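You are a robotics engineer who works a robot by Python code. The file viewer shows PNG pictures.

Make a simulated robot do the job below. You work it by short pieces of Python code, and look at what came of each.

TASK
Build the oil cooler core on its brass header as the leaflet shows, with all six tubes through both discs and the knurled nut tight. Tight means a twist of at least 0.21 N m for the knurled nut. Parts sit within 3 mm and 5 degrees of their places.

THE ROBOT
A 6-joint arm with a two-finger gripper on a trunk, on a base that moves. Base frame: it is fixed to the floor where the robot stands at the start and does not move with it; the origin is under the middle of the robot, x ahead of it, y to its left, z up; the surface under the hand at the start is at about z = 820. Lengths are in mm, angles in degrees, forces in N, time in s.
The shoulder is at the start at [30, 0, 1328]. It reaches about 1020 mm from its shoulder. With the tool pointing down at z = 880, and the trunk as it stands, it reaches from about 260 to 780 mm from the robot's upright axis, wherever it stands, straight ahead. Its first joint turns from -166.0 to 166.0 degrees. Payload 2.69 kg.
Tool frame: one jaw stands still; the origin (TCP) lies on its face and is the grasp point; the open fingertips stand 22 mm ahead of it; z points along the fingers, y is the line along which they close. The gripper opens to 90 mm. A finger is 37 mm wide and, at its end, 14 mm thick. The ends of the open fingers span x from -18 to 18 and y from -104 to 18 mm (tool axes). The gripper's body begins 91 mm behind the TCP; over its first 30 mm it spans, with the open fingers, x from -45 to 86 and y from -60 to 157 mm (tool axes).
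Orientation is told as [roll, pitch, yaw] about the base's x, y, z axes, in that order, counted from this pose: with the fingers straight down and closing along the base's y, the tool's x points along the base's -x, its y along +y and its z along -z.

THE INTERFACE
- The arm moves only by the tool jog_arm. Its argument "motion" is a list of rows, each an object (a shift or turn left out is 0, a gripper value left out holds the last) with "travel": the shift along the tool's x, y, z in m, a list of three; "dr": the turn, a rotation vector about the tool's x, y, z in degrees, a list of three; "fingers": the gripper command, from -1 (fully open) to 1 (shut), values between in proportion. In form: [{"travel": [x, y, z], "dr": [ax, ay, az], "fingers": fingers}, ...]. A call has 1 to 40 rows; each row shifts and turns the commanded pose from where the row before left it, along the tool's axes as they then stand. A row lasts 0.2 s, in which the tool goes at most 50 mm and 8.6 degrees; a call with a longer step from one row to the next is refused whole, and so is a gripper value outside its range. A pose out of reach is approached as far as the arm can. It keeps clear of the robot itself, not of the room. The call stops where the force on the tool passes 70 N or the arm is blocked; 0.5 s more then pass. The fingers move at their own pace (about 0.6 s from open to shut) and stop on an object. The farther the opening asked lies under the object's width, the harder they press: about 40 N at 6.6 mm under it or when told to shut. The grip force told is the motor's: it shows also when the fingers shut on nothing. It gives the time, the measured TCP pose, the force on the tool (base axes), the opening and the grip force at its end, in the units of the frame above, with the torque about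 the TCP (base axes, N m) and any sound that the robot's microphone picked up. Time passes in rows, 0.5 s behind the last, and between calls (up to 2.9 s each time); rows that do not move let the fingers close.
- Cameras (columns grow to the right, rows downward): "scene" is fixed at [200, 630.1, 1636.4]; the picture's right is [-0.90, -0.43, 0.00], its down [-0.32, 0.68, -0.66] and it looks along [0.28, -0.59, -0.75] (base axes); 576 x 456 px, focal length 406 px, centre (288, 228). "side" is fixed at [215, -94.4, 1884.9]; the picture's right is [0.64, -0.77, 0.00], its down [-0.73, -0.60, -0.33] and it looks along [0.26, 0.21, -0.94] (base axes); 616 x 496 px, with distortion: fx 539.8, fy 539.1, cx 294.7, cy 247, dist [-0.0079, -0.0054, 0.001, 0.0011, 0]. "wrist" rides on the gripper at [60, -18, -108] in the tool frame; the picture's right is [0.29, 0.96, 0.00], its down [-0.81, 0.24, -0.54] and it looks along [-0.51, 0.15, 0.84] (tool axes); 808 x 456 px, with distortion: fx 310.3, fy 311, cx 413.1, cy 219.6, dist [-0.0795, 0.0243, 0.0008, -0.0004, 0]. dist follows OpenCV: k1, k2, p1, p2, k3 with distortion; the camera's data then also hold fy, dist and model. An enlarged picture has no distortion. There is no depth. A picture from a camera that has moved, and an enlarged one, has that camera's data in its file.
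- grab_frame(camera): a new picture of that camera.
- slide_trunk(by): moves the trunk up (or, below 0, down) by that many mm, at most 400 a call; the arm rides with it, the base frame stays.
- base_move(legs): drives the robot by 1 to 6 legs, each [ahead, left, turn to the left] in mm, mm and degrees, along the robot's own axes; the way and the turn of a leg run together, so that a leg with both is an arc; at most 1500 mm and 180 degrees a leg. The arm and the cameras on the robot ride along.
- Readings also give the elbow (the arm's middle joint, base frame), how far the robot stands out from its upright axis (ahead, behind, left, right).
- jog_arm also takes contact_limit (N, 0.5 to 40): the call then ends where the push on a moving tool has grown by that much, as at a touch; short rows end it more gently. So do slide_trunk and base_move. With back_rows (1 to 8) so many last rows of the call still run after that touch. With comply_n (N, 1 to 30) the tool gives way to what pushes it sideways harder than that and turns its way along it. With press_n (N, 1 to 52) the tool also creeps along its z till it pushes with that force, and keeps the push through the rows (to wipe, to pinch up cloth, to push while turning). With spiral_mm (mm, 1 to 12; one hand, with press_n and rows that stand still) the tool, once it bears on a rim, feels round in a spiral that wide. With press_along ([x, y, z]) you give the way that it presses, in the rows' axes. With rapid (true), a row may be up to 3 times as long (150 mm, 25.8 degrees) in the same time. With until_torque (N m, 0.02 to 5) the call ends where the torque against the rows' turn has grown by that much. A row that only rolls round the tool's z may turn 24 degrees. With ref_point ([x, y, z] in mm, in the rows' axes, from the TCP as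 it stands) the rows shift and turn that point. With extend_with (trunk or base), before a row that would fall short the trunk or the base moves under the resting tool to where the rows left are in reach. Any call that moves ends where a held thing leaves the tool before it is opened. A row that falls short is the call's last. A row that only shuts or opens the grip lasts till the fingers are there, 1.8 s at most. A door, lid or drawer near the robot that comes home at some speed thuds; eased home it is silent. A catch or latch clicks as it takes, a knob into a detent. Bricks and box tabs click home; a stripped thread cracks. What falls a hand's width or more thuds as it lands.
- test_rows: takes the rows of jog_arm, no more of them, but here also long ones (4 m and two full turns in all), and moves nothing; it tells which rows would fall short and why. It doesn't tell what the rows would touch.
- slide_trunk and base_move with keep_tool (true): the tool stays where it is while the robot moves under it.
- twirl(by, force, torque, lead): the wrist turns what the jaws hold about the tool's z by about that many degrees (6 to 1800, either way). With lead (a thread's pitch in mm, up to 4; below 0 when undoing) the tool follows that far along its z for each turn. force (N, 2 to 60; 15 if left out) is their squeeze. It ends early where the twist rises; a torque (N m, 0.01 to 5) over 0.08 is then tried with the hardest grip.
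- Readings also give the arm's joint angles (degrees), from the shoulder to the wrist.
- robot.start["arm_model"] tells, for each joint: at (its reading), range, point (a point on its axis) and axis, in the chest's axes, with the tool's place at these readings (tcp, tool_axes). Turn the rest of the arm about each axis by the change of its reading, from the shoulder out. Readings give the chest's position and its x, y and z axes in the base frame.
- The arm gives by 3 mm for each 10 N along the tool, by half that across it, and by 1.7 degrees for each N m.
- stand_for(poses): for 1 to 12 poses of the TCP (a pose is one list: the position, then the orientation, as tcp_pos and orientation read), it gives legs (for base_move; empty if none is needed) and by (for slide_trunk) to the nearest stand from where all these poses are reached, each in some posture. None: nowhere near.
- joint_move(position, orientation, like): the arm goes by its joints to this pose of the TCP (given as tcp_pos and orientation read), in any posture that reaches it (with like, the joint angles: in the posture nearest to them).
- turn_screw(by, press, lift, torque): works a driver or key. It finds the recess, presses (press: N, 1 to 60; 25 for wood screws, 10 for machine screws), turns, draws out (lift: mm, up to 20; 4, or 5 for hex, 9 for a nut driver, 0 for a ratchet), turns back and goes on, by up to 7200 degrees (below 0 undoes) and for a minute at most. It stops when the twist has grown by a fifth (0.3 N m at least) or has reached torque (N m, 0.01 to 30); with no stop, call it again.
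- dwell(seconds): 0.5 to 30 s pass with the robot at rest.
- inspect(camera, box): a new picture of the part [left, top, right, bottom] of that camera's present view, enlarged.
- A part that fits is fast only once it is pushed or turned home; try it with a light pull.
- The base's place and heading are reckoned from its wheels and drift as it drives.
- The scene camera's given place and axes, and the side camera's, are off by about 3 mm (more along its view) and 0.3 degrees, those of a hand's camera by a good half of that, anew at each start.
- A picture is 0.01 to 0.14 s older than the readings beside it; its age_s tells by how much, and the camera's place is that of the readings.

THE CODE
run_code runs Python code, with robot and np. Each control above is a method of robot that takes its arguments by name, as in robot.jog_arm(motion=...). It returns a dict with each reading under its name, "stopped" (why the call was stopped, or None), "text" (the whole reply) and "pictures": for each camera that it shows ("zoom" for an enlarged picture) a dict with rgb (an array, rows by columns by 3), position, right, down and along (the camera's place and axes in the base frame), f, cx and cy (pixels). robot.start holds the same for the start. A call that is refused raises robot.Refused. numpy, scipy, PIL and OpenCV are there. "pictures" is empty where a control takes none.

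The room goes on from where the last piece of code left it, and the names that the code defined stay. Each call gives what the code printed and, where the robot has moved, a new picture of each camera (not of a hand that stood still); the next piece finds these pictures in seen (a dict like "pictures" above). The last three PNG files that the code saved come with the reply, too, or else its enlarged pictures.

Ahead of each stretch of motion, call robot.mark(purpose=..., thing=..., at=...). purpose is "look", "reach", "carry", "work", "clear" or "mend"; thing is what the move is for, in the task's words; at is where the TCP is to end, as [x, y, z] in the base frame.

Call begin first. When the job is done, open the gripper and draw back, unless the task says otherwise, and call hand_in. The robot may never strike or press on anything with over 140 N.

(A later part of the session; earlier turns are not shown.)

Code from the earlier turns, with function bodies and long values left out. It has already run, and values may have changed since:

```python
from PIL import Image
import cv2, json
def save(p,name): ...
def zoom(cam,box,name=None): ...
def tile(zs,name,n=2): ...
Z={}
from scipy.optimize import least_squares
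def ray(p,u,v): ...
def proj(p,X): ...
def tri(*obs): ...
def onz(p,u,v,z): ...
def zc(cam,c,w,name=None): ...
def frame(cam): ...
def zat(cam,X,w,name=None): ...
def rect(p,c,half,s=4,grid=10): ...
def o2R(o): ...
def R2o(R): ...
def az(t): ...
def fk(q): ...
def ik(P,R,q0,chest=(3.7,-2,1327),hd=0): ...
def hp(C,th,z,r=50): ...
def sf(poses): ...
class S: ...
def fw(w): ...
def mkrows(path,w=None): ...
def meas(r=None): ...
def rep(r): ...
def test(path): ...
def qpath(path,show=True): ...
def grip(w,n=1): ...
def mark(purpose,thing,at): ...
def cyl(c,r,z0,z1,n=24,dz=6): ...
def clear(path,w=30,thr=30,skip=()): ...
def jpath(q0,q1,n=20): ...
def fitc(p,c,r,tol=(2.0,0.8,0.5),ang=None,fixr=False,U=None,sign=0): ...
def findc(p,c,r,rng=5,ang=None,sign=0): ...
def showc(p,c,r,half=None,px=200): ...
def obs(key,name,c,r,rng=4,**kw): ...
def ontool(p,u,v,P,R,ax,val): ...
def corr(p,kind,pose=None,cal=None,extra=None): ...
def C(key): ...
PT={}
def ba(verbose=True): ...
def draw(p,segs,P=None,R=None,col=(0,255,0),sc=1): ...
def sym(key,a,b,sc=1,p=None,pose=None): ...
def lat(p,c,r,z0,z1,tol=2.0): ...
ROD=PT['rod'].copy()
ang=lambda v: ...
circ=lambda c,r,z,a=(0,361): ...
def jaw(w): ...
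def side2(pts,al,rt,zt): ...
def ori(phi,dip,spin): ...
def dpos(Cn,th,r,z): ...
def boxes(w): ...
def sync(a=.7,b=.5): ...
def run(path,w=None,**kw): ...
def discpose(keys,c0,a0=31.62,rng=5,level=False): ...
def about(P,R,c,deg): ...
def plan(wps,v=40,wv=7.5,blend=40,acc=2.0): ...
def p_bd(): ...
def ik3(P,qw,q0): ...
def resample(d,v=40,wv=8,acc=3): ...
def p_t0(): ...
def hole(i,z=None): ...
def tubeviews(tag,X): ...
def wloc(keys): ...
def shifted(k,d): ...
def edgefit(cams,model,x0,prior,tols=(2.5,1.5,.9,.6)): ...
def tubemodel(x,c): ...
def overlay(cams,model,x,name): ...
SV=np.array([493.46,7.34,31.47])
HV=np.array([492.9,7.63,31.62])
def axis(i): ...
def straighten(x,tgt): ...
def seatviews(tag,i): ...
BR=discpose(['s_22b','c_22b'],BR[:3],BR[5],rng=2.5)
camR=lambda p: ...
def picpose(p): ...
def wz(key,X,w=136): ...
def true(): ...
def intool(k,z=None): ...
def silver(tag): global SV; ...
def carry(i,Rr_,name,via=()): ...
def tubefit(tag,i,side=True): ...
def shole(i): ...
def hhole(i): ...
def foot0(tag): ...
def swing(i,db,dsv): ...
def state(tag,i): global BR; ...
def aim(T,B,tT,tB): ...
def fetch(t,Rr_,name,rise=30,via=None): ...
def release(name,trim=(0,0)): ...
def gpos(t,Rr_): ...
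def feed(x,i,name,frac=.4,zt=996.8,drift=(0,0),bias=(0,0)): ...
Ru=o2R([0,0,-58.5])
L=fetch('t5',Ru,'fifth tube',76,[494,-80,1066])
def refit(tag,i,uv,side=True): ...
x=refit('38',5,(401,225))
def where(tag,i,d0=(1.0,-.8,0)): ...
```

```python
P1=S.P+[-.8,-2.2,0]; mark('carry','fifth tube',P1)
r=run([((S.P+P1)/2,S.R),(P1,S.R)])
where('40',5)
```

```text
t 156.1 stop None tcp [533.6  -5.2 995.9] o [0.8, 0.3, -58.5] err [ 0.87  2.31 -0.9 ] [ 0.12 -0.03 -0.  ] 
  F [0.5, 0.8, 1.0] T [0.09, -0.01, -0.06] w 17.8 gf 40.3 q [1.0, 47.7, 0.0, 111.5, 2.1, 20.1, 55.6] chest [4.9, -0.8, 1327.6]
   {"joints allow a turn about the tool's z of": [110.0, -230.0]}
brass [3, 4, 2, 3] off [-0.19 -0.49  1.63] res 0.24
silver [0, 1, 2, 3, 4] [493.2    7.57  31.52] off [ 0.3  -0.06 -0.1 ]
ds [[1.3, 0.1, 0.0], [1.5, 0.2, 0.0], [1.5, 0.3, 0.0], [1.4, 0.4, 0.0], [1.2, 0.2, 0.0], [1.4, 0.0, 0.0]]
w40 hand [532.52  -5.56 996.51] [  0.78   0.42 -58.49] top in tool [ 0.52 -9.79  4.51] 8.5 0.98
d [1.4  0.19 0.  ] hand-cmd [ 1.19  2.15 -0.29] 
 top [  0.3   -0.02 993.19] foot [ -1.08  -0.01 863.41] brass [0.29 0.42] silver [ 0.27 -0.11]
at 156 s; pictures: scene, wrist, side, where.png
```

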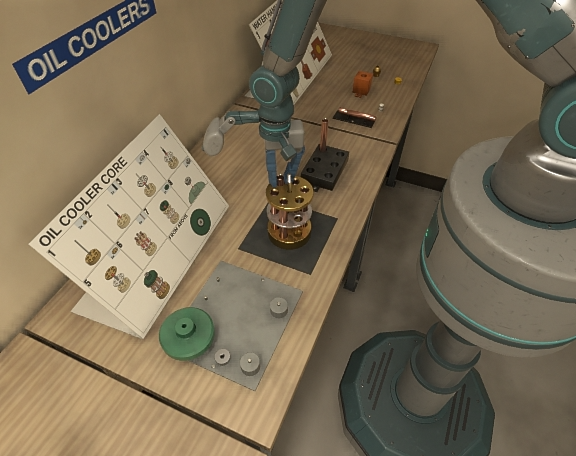

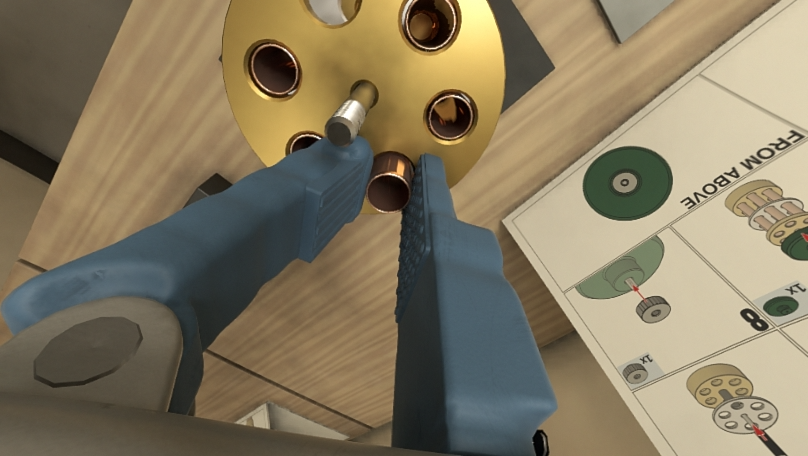

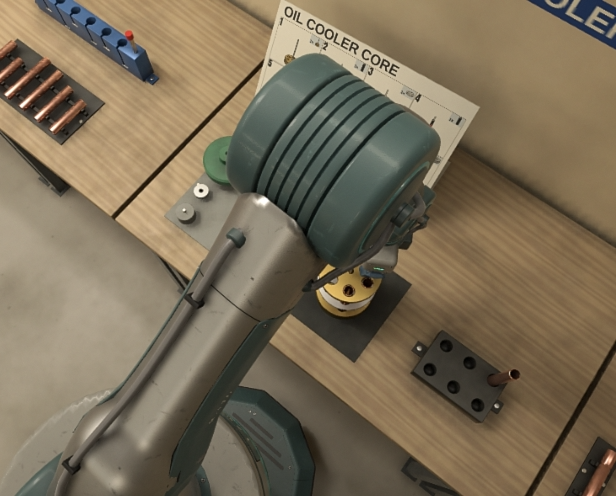

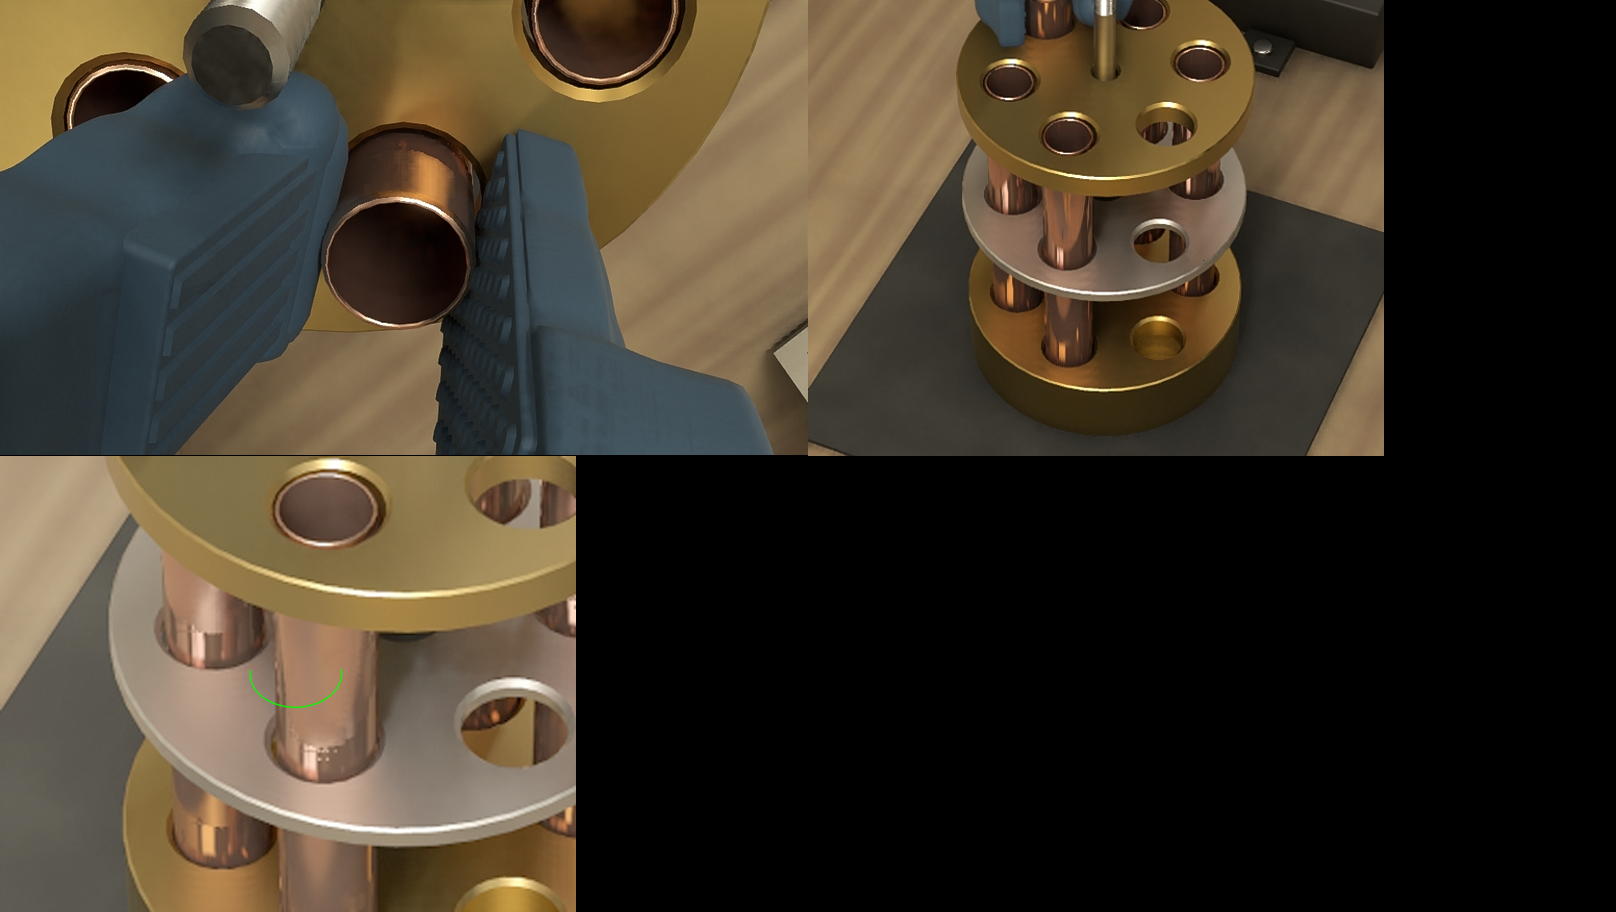

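```python
release('fifth tube')
seatviews('41',5); state('41',5); silver('41')
```

```text
t 157.3 stop None tcp [532.5  -5.  994.6] o [0.8, 0.3, -58.5] err [-0.23  2.51 -2.2 ] [ 0.12 -0.03 -0.  ] 
  F [0.4, 0.9, 2.5] T [0.04, 0.0, -0.06] w 26.8 gf 0.1 q [1.0, 47.7, 0.0, 111.6, 2.1, 20.0, 55.6] chest [4.8, -0.8, 1327.6]
   {'mean force': [0.52, 0.32, 0.85], "joints allow a turn about the tool's z of": [110.0, -230.0]}
brass [3, 0, 2, 3] off [ 0.34 -0.38  1.21] res 0.23
silver [0, 1, 2, 3, 4] [493.37   7.62  31.16] off [ 0.47 -0.01 -0.46]
at 157 s; pictures: scene, wrist, side, b.png
```

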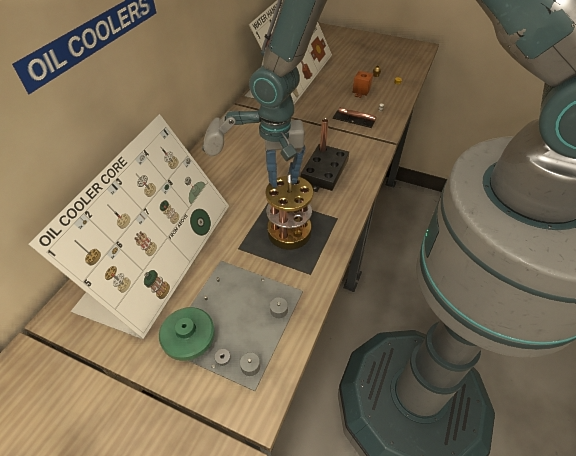

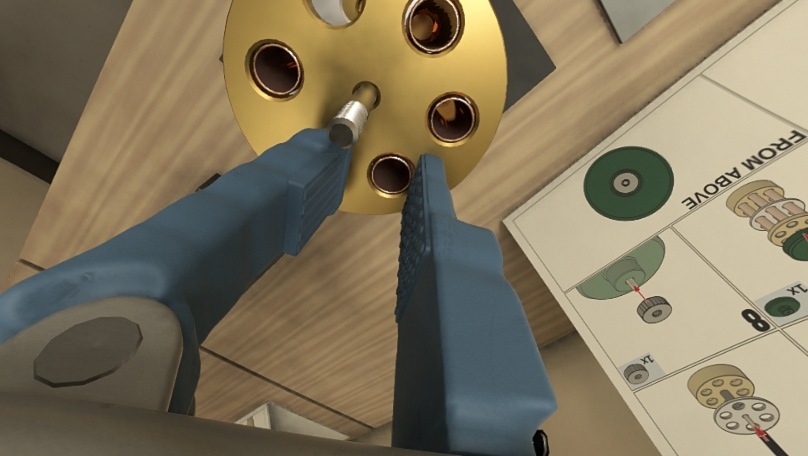

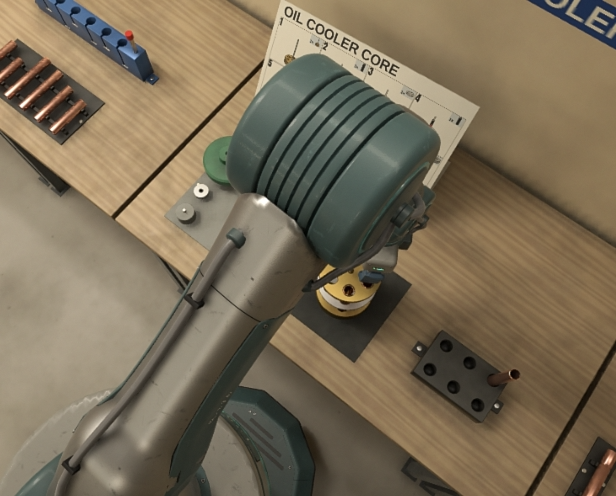

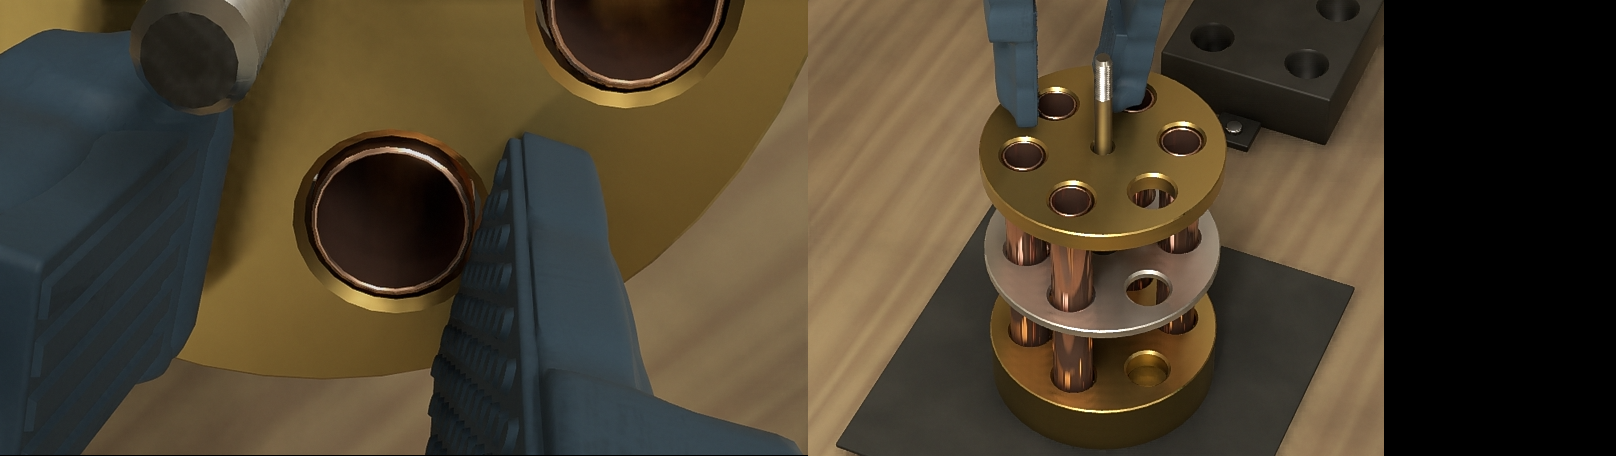

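```python
S.P=S.P+[.8,1.0,0]
L=fetch('t2',Ru,'sixth tube',25,[540,-110,1025])
assert abs(L[0])<3.5 and -12.4<L[1]<-9.5 and 2<L[2]<6.5
grip(8,2)
r=carry(2,Ru,'sixth tube',[[462,-90]])
state('42',2); silver('42')
x=tubefit('42',2)
```

```text
clearance {('rod', 'mf'): (10.8, 0), ('rod', 'mf1'): (10.9, 0), ('rod', 'mf2'): (7.9, 0), ('spB', 'mf'): (16.9, 0), ('bdA', 'ff'): (5.9, 0), ('bdA', 'mf'): (4.3, 0)}
clearance {}
t 160.9 stop None tcp [ 538.  -307.   961.6] o [0.0, 0.1, -58.4] err [-0.72  0.48 -1.2 ] [0.09 0.05 0.1 ] 
  F [0.2, 0.1, -0.4] T [0.03, 0.0, -0.01] w 30.9 gf 0.1 q [31.2, 58.6, 0.0, 91.3, 0.1, 30.0, 27.1] chest [4.4, -3.1, 1326.9]
   {"joints allow a turn about the tool's z of": [140.0, -200.0]}
w_g hand [ 536.56 -306.15  959.41] [  0.     0.18 -58.41] top in tool [  0.39 -10.84   0.31] 8.27 1.0
Traceback (most recent call last):
  File "code80", line 4, in <module>
    assert abs(L[0])<3.5 and -12.4<L[1]<-9.5 and 2<L[2]<6.5
           ^^^^^^^^^^^^^^^^^^^^^^^^^^^^^^^^^^^^^^^^^^^^^^^^
AssertionError
at 161 s; pictures: scene, wrist, side, 687_zoom.png
```

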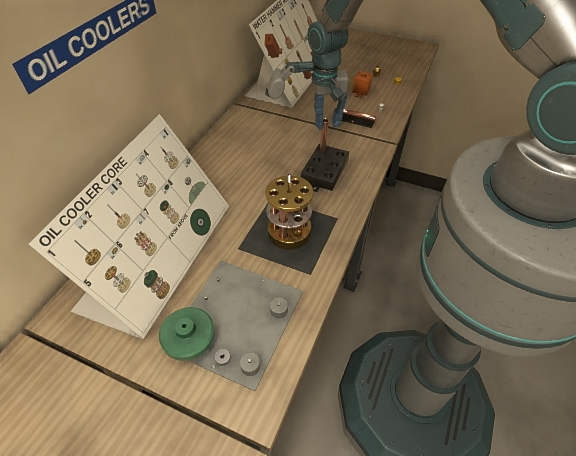

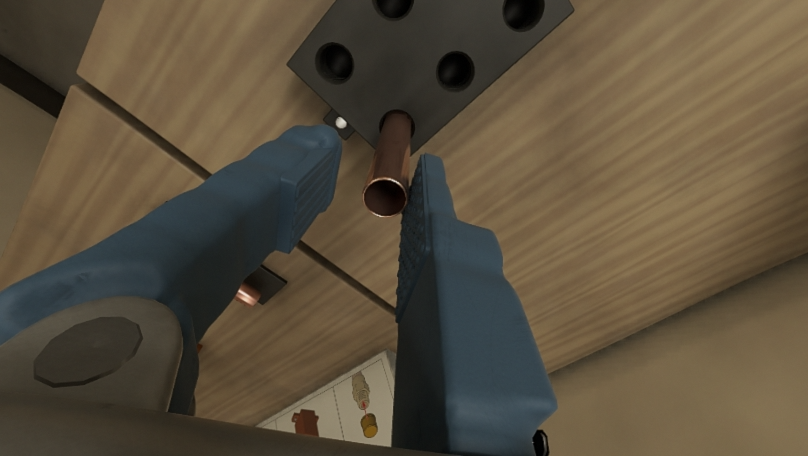

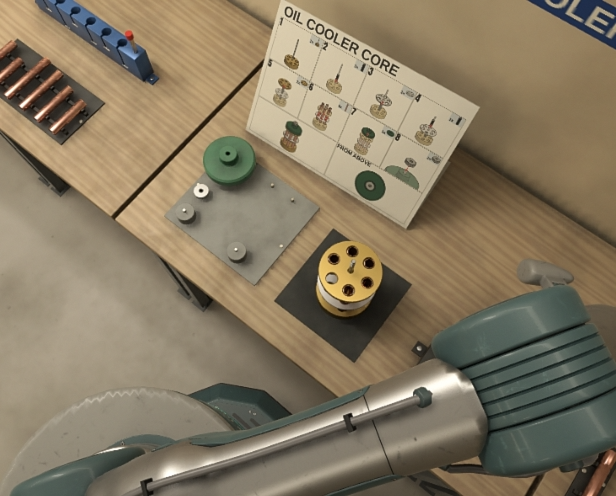

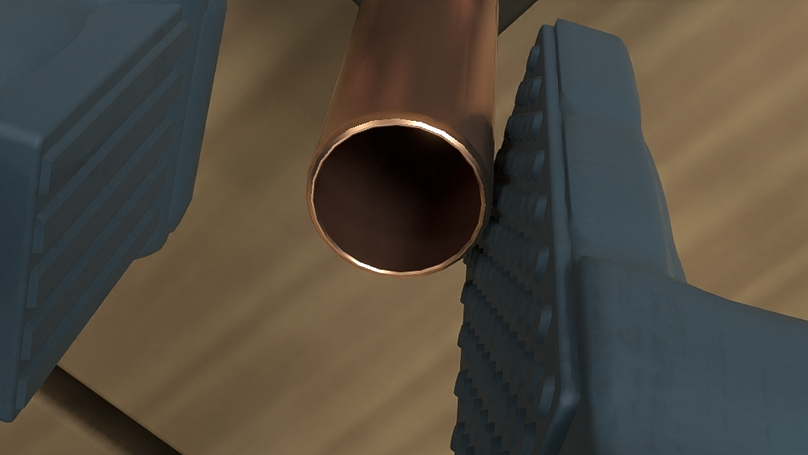

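```python
state('42',2); silver('42')
grip(8,2)
r=carry(2,Ru,'sixth tube',[[462,-90]])
x=tubefit('42',2)
```

```text
brass [0, 1, 2, 3, 4, 5, 0, 1, 2, 3, 4, 5] off [ 0.11 -0.02  0.75] res 0.12
silver [0, 1, 2, 3, 5] [492.48   7.31  29.7 ] off [-0.42 -0.32 -1.92]
t 161.9 stop None tcp [ 537.9 -307.5  962.1] o [0.0, 0.2, -58.4] err [-0.82 -0.02 -0.7 ] [0.17 0.1  0.1 ] 
  F [0.1, 0.3, -0.5] T [0.04, -0.03, -0.02] w 18.0 gf 40.2 q [31.3, 58.6, 0.0, 91.3, 0.2, 30.1, 26.9] chest [4.4, -3.2, 1326.9]
   {'mean force': [0.08, 0.17, -0.18], "joints allow a turn about the tool's z of": [140.0, -200.0]}
foot r,z [(323, 834), (323, 853), (323, 885), (314, 921), (286, 945), (250, 955), (214, 963), (179, 972), (144, 980), (111, 988), (76, 991), (44, 991), (31, 991), (35, 986), (35, 980)]
t 166.0 stop None tcp [ 469.9   30.4 1111.3] o [-0.1, 0.2, -58.4] err [-1.68  0.45 -3.7 ] [0.12 0.19 0.1 ] 
  F [0.1, 0.9, -0.5] T [0.0, -0.02, -0.01] w 18.0 gf 39.1 q [-3.8, 28.7, 0.0, 123.7, 0.2, 27.6, 62.0] chest [4.8, 0.3, 1327.4]
   {"joints allow a turn about the tool's z of": [110.0, -230.0]}
d [1.21 0.34 0.  ] 10 hand-cmd [-0.36 -0.12 -1.92] [ -0.13   0.27 -58.48] fit 0.85 
 in hand [-0.85 -9.89  2.91] [ -1.44 -10.91 132.66] top off [ 2.16 -0.39] foot off [ 1.02 -1.06] foot z 980.4
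at 166 s; pictures: scene, wrist, side, a.png
```

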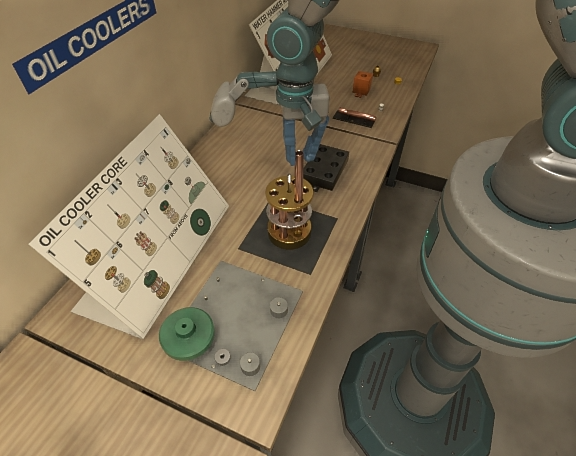

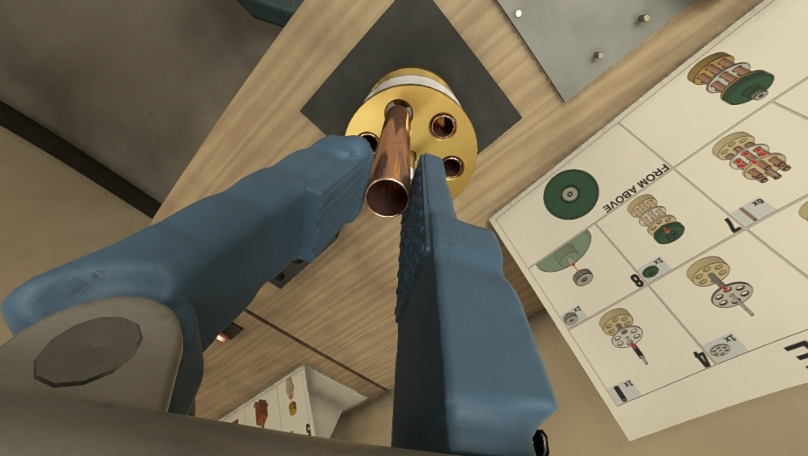

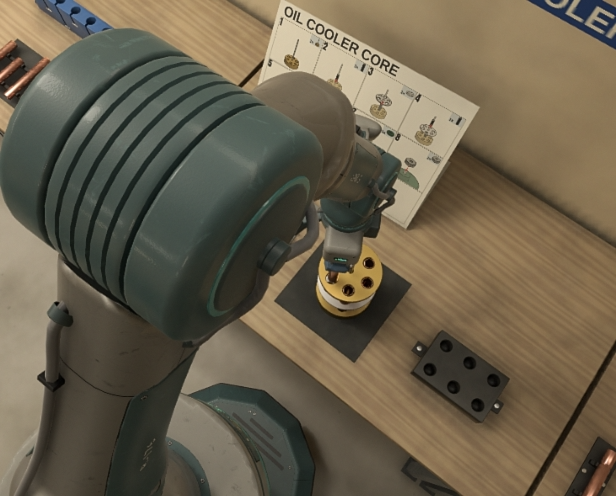

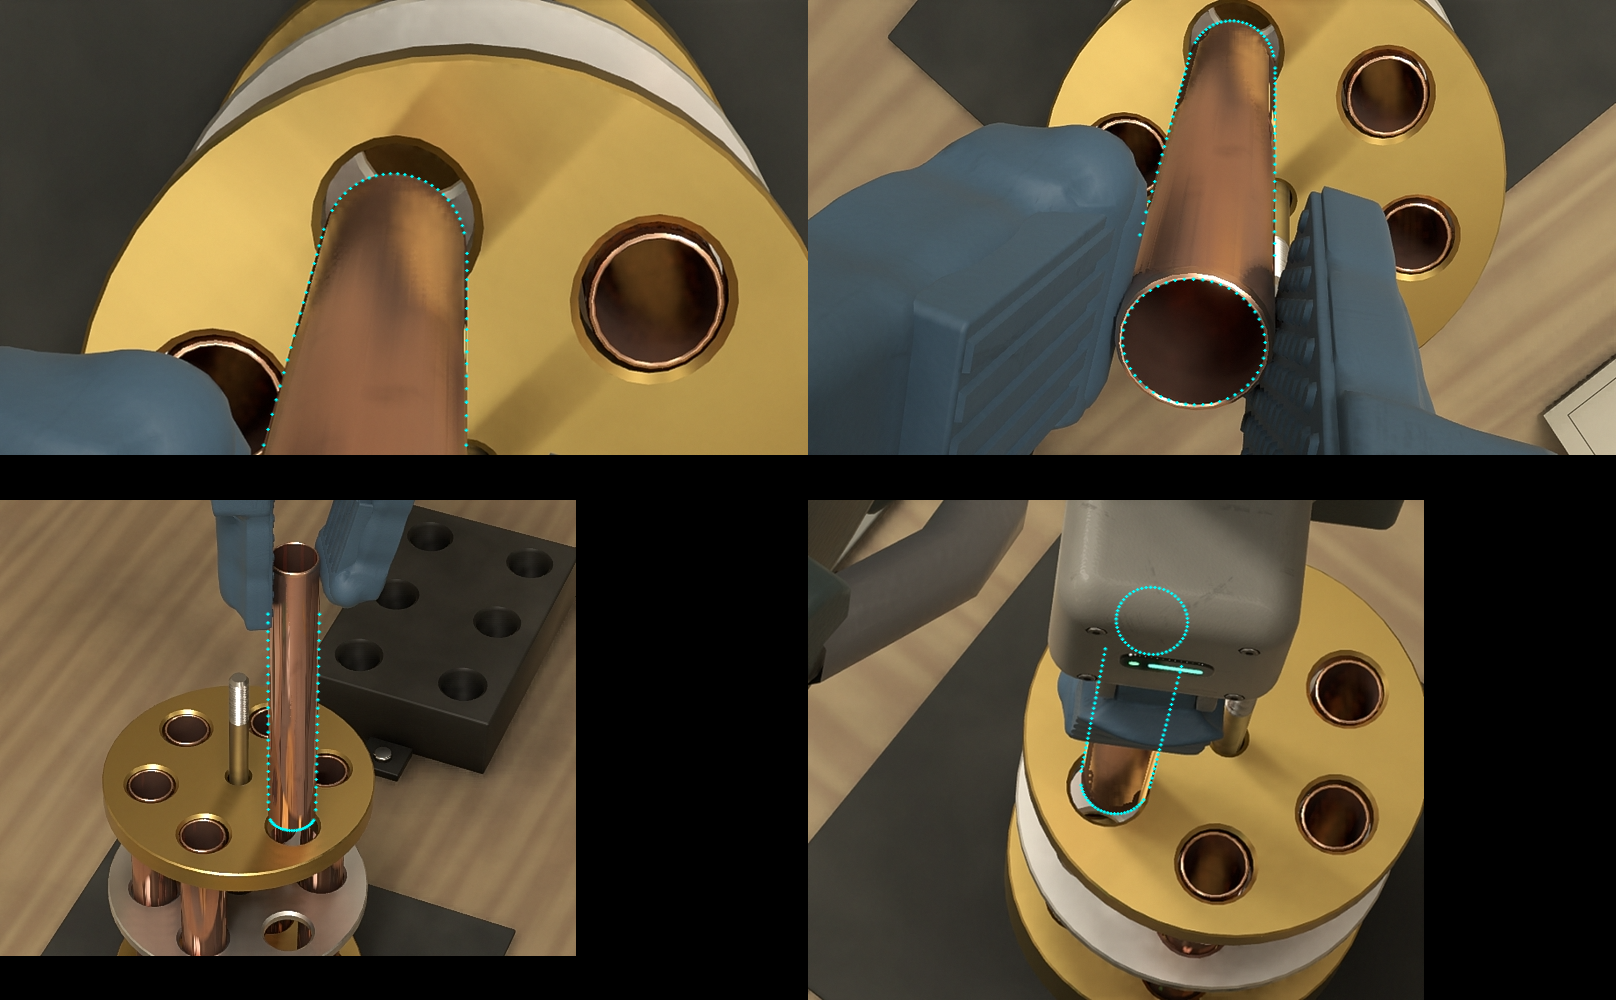

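```python
def silver(tag):
    global SV
    p=C('c_'+tag+'m'); o=[]
    for j in range(4):
        X=np.r_[HV[:2],912.37]+36.06*az(HV[2]+60*j)
        try: c=fitc(p,findc(p,X,11.4,3),11.4,(.6,.4),fixr=True)
        except Exception: continue
        if c[2]>.75: o.append((j,c[0]))
    SV=least_squares(lambda v:np.concatenate([v[:2]+36.06*az(v[2]+60*j)[:2]-c[:2] for j,c in o]),HV,loss='cauchy',f_scale=.3).x
    print('silver',[j for j,_ in o],'off',SV-HV)
silver('42')
r=feed(x,2,'sixth tube',.3,zt=997.8,drift=(.4,0))
where('43',2)
h=np.r_[hhole(2),true()[0][2]-S.Bt[2]]; p=C('c_43f'); print('foot by scene',fitc(p,findc(p,h,9.3,3,ang=(50,190)),9.3,(.6,.4),ang=(50,190),fixr=True)[0]-h)
```

```text
silver [0, 1, 2, 3] off [ 0.5   0.1  -0.45]
t 171.1 stop None tcp [468.6  30.7 996.6] o [0.2, -0.3, -58.4] err [-0.94 -0.33 -1.2 ] [-0.28 -0.09  0.1 ] 
  F [-0.6, 1.2, 1.6] T [0.05, 0.01, 0.01] w 18.0 gf 40.3 q [-4.0, 44.2, 0.0, 122.6, -0.4, 12.7, 62.8] chest [5.1, 0.5, 1327.5]
   {"joints allow a turn about the tool's z of": [110.0, -230.0]}
brass [3, 4, 5, 0] off [ 0.52 -0.22  0.64] res 0.05
silver [0, 1, 2, 3] off [ 0.61 -0.22  0.13]
ds [[1.6, 0.2, 0.0], [-2.0, -2.5, 0.0], [1.3, 0.1, 0.0], [1.2, -0.3, 0.0], [1.5, -0.4, 0.0]]
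w43 hand [469.22  29.79 995.62] [  0.14  -0.17 -58.44] top in tool [-1.71 -9.79  4.51] 8.55 0.97
d [ 1.25 -0.32  0.  ] hand-cmd [ 0.94 -1.56 -2.18] 
 top [  1.33  -1.2  992.69] foot [  1.24  -2.39 862.94] brass [ 0.33 -0.57] silver [ 0.57 -0.3 ]
foot by scene [ 0.72 -1.78  0.  ]
at 171 s; pictures: scene, wrist, side, where.png
```

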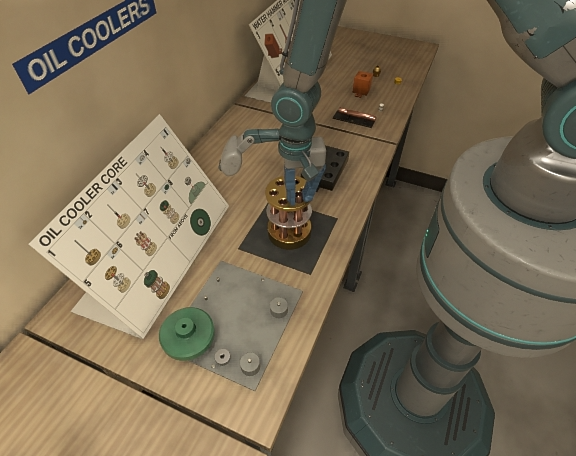

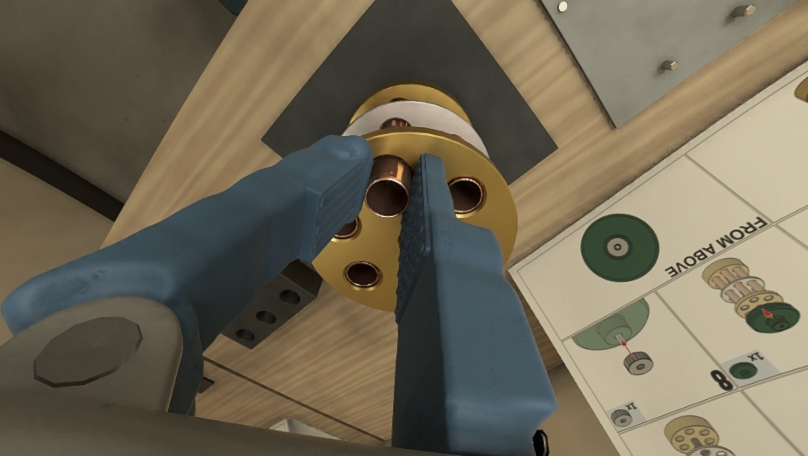

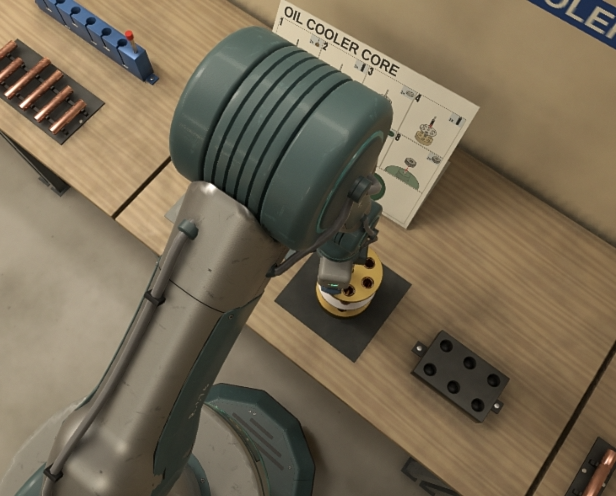

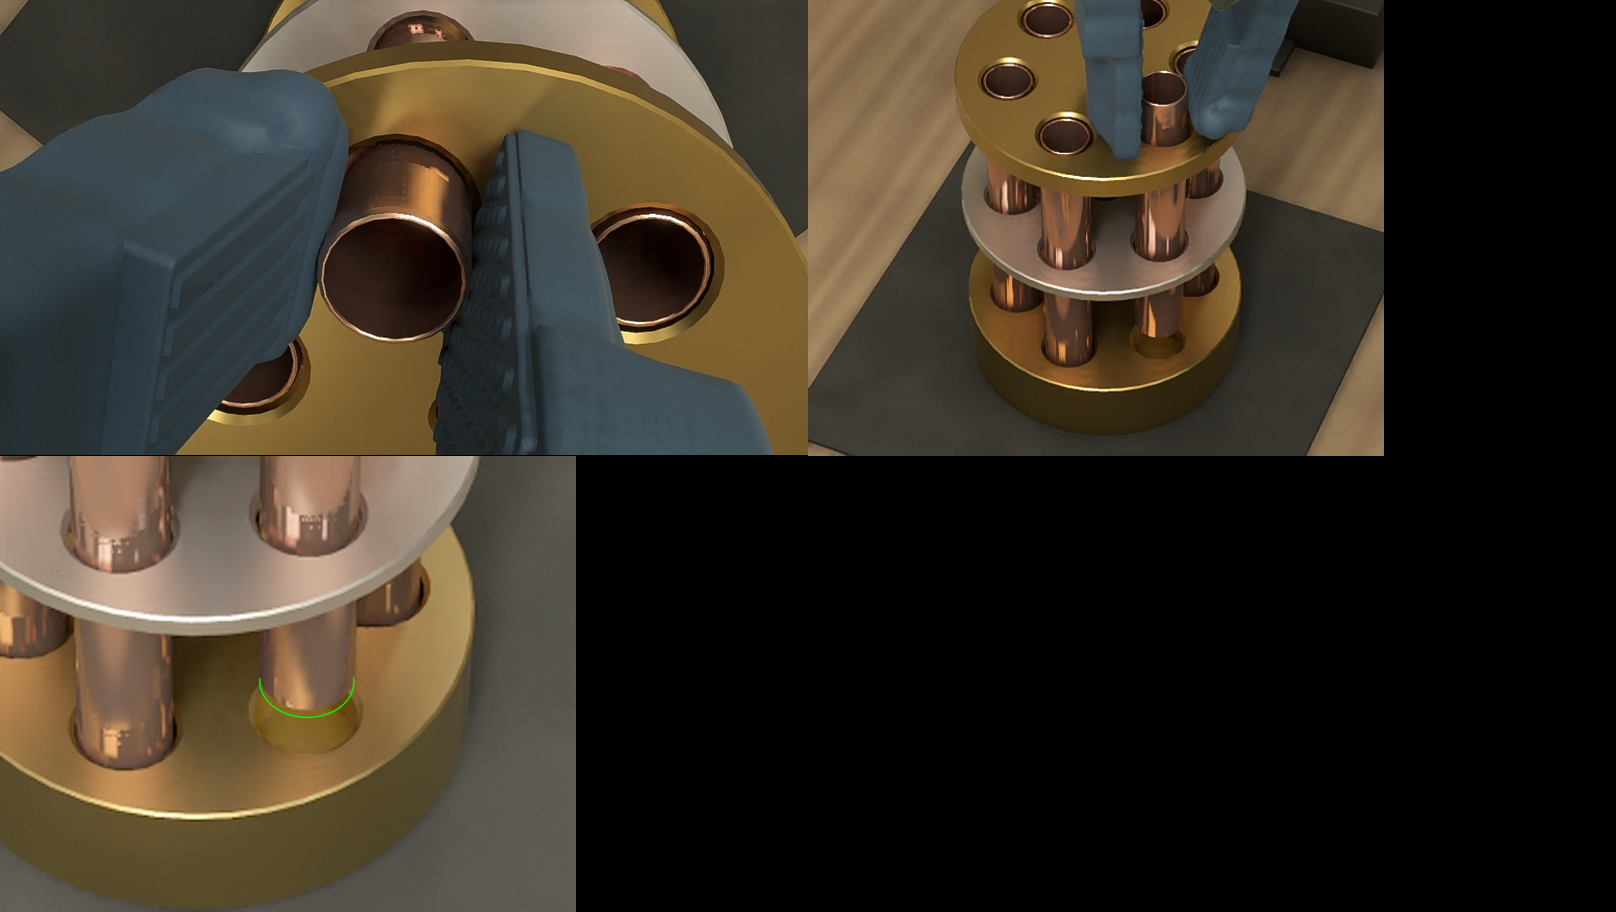

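```python
P1=S.P+[-1.0,1.4,0]; mark('carry','sixth tube',P1)
r=run([(P1,S.R)])
where('44',2)
h=np.r_[hhole(2),true()[0][2]-S.Bt[2]]; p=C('c_44f'); fo=fitc(p,findc(p,h,9.3,3,ang=(50,190)),9.3,(.6,.4),ang=(50,190),fixr=True)[0]-h; print('foot by scene',fo)
if np.linalg.norm(fo+Ru[:,1]*.4)<1.1:
    release('sixth tube'); seatviews('45',2); state('45',2); silver('45')
```

```text
t 171.7 stop None tcp [468.3  30.8 996.5] o [0.3, -0.4, -58.5] err [-0.24 -1.63 -1.3 ] [-0.32 -0.23  0.  ] 
  F [0.8, 0.0, -0.2] T [-0.01, -0.06, 0.02] w 18.0 gf 39.7 q [-4.2, 44.1, 0.0, 123.0, -1.0, 12.3, 63.6] chest [5.2, 0.3, 1327.4]
   {"joints allow a turn about the tool's z of": [110.0, -230.0]}
brass [3, 4, 5, 0, 1, 5] off [-0.21  0.4   0.66] res 0.21
silver [0, 1, 2, 3] off [0.21 0.21 0.06]
ds [[1.6, 0.5, 0.0], [-0.4, -2.8, 0.0], [1.6, 0.4, 0.0], [1.5, 0.6, 0.0], [3.8, 2.5, 0.0]]
w44 hand [467.43  30.6  996.66] [  0.32  -0.24 -58.52] top in tool [-1.72 -9.79  4.51] 8.56 0.99
d [1.58 0.51 0.  ] hand-cmd [ 0.47 -1.33 -1.14] 
 top [ -0.14   0.44 993.69] foot [  0.22  -0.68 863.95] brass [-0.4   0.04] silver [0.19 0.17]
foot by scene [-0.51 -0.01  0.  ]
t 172.5 stop None tcp [468.   31.3 996.6] o [0.3, 0.1, -58.6] err [-0.54 -1.13 -1.2 ] [ 0.11  0.03 -0.1 ] 
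  F [0.5, 0.5, 0.8] T [-0.03, -0.03, -0.01] w 26.8 gf 0.1 q [-4.0, 44.1, 0.0, 122.8, 1.0, 12.6, 61.5] chest [5.0, 0.3, 1327.5]
   {'mean force': [0.68, -0.57, 0.64], "joints allow a turn about the tool's z of": [110.0, -230.0]}
brass [3, 4, 5, 0, 1, 2, 3, 5] off [-0.02  0.27  0.09] res 0.12
silver [0, 1, 2, 3] off [ 0.27  0.21 -0.57]
at 173 s; pictures: scene, wrist, side, where.png, b.png
```

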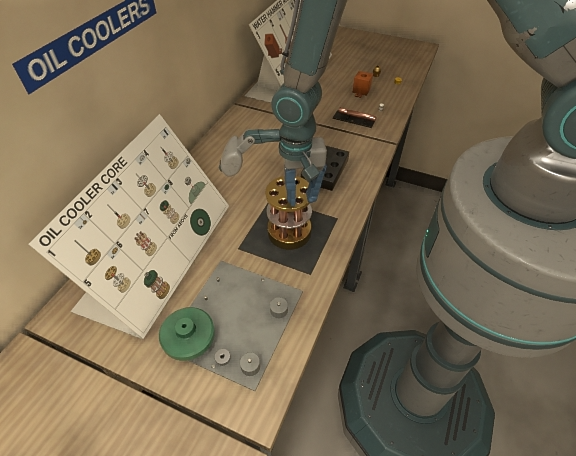

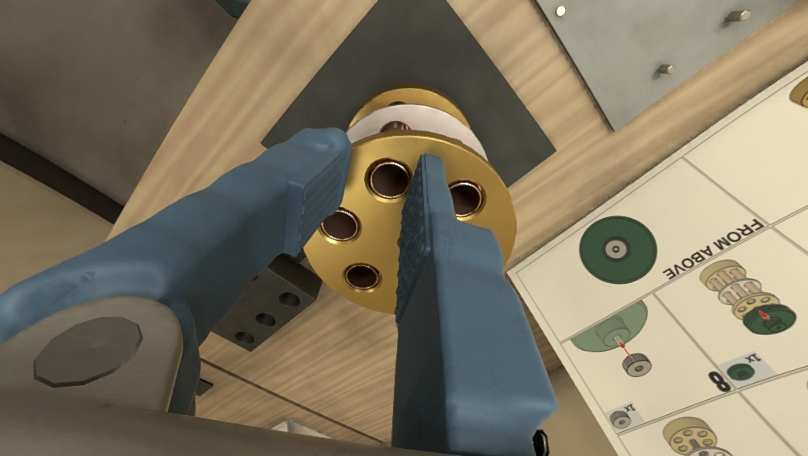

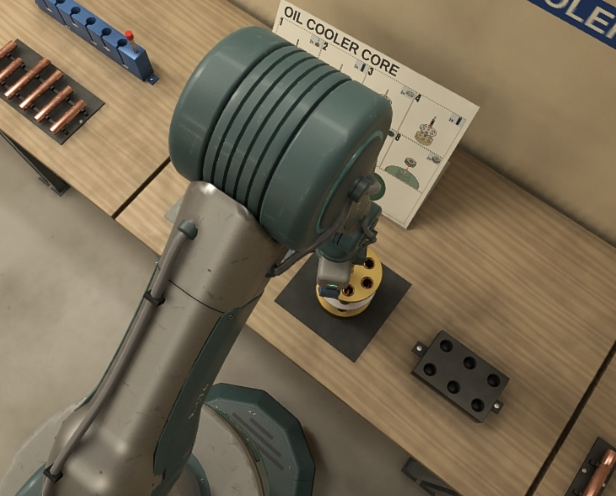

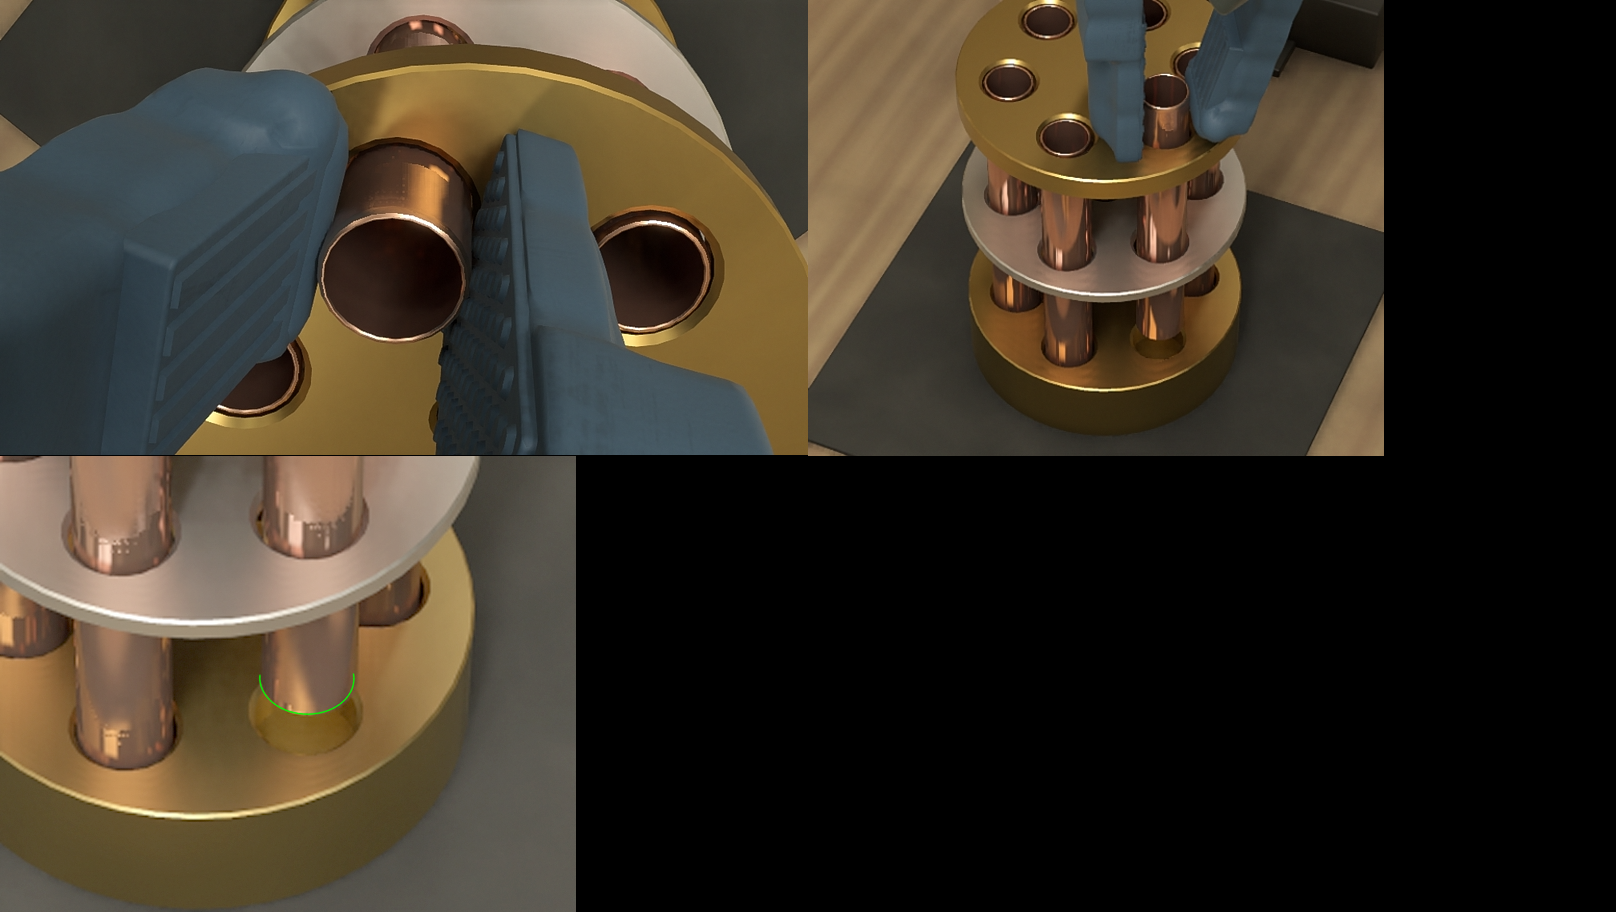

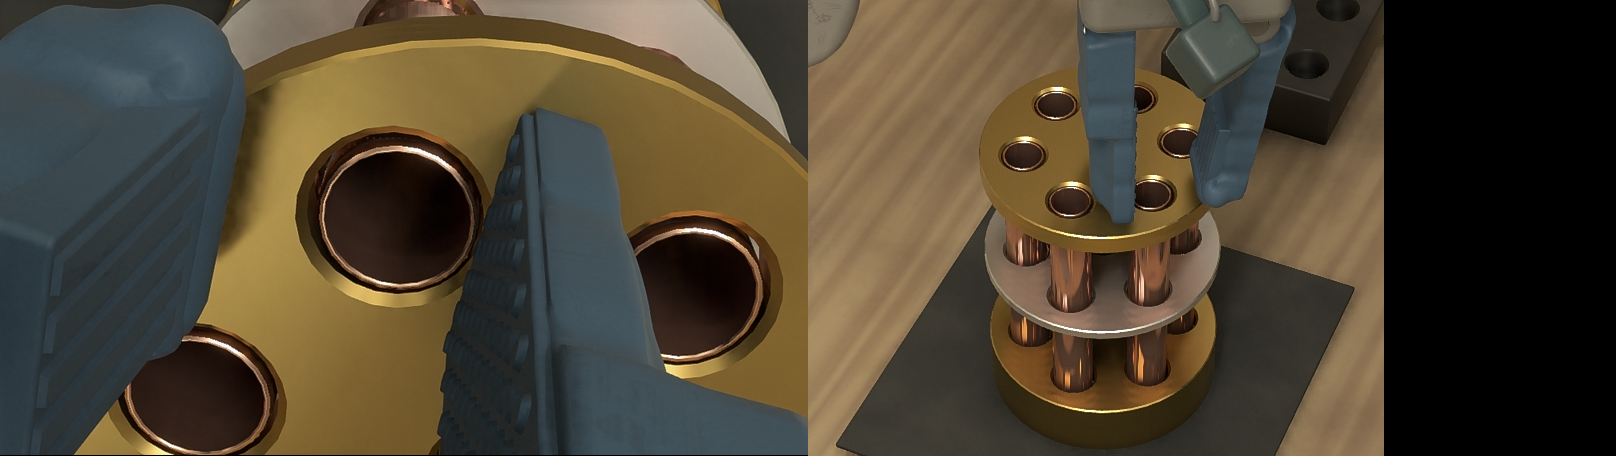

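```python
CPc=PT['cp'].copy()
Z['s_cp2']=zat('side',CPc,96); Z['c_cp2']=zat('scene',CPc,92)
def tric(keys,c,r,rng=3,**kw):
    o=[]
    for k in keys:
        p=C(k); f=fitc(p,findc(p,c,r,rng,sign=kw.get('sign',0)),r,(1,.6,.4),**kw); o.append((p,*proj(p,f[0])[0])); print('  ',k,f[0],round(f[1],2),round(f[2],2))
    return tri(*o)
print('cap hole',tric(['s_cp','c_cp2','w1_cp'],CPc,4.6,sign=1))
print('nut top',tric(['s_nut','c_nut','w12_nut'],[472,377,842],15))
tile([draw(C('w2_cap'),[circ(CPc,19,891.2),circ(CPc,19,872),circ(CPc,56,851.2,(190,320)),circ(CPc,52,871)]),Z['w12_nut'],Z['c_nut'],Z['s_nut']],'a.png')
# thread pitch
p=C('w9'); c=np.r_[ROD[:2],0]; dv=c[:2]-p['position'][:2]; dv/=np.linalg.norm(dv); n=np.array([-dv[1],dv[0],0])
zz=np.arange(1000,1036,.04); aa=np.arange(-7,7,.04); X=c+aa[:,None,None]*n+zz[None,:,None]*np.array([0,0,1.]); uv=proj(p,X.reshape(-1,3)).astype(np.float32).reshape(len(aa),len(zz),2)
Image.fromarray(cv2.remap(p['rgb'],uv[...,0],uv[...,1],cv2.INTER_CUBIC)).save('c.png')
```

```text
s_cp [558.15 370.01 890.18] 4.56 1.0
   c_cp2 [558.11 370.05 890.18] 4.59 0.97
   w1_cp [558.07 370.08 890.18] 4.57 1.0
cap hole (array([558.09, 370.06, 890.19]), [0.03, 0.01, 0.03])
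   s_nut [471.82 376.81 842.  ] 15.54 0.98
   c_nut [471.73 376.7  842.  ] 15.55 1.0
   w12_nut [471.57 378.5  842.  ] 15.56 0.99
nut top (array([471.53, 376.79, 842.83]), [0.3, 0.19, 0.21])
at 173 s; pictures: a.png, c.png
```

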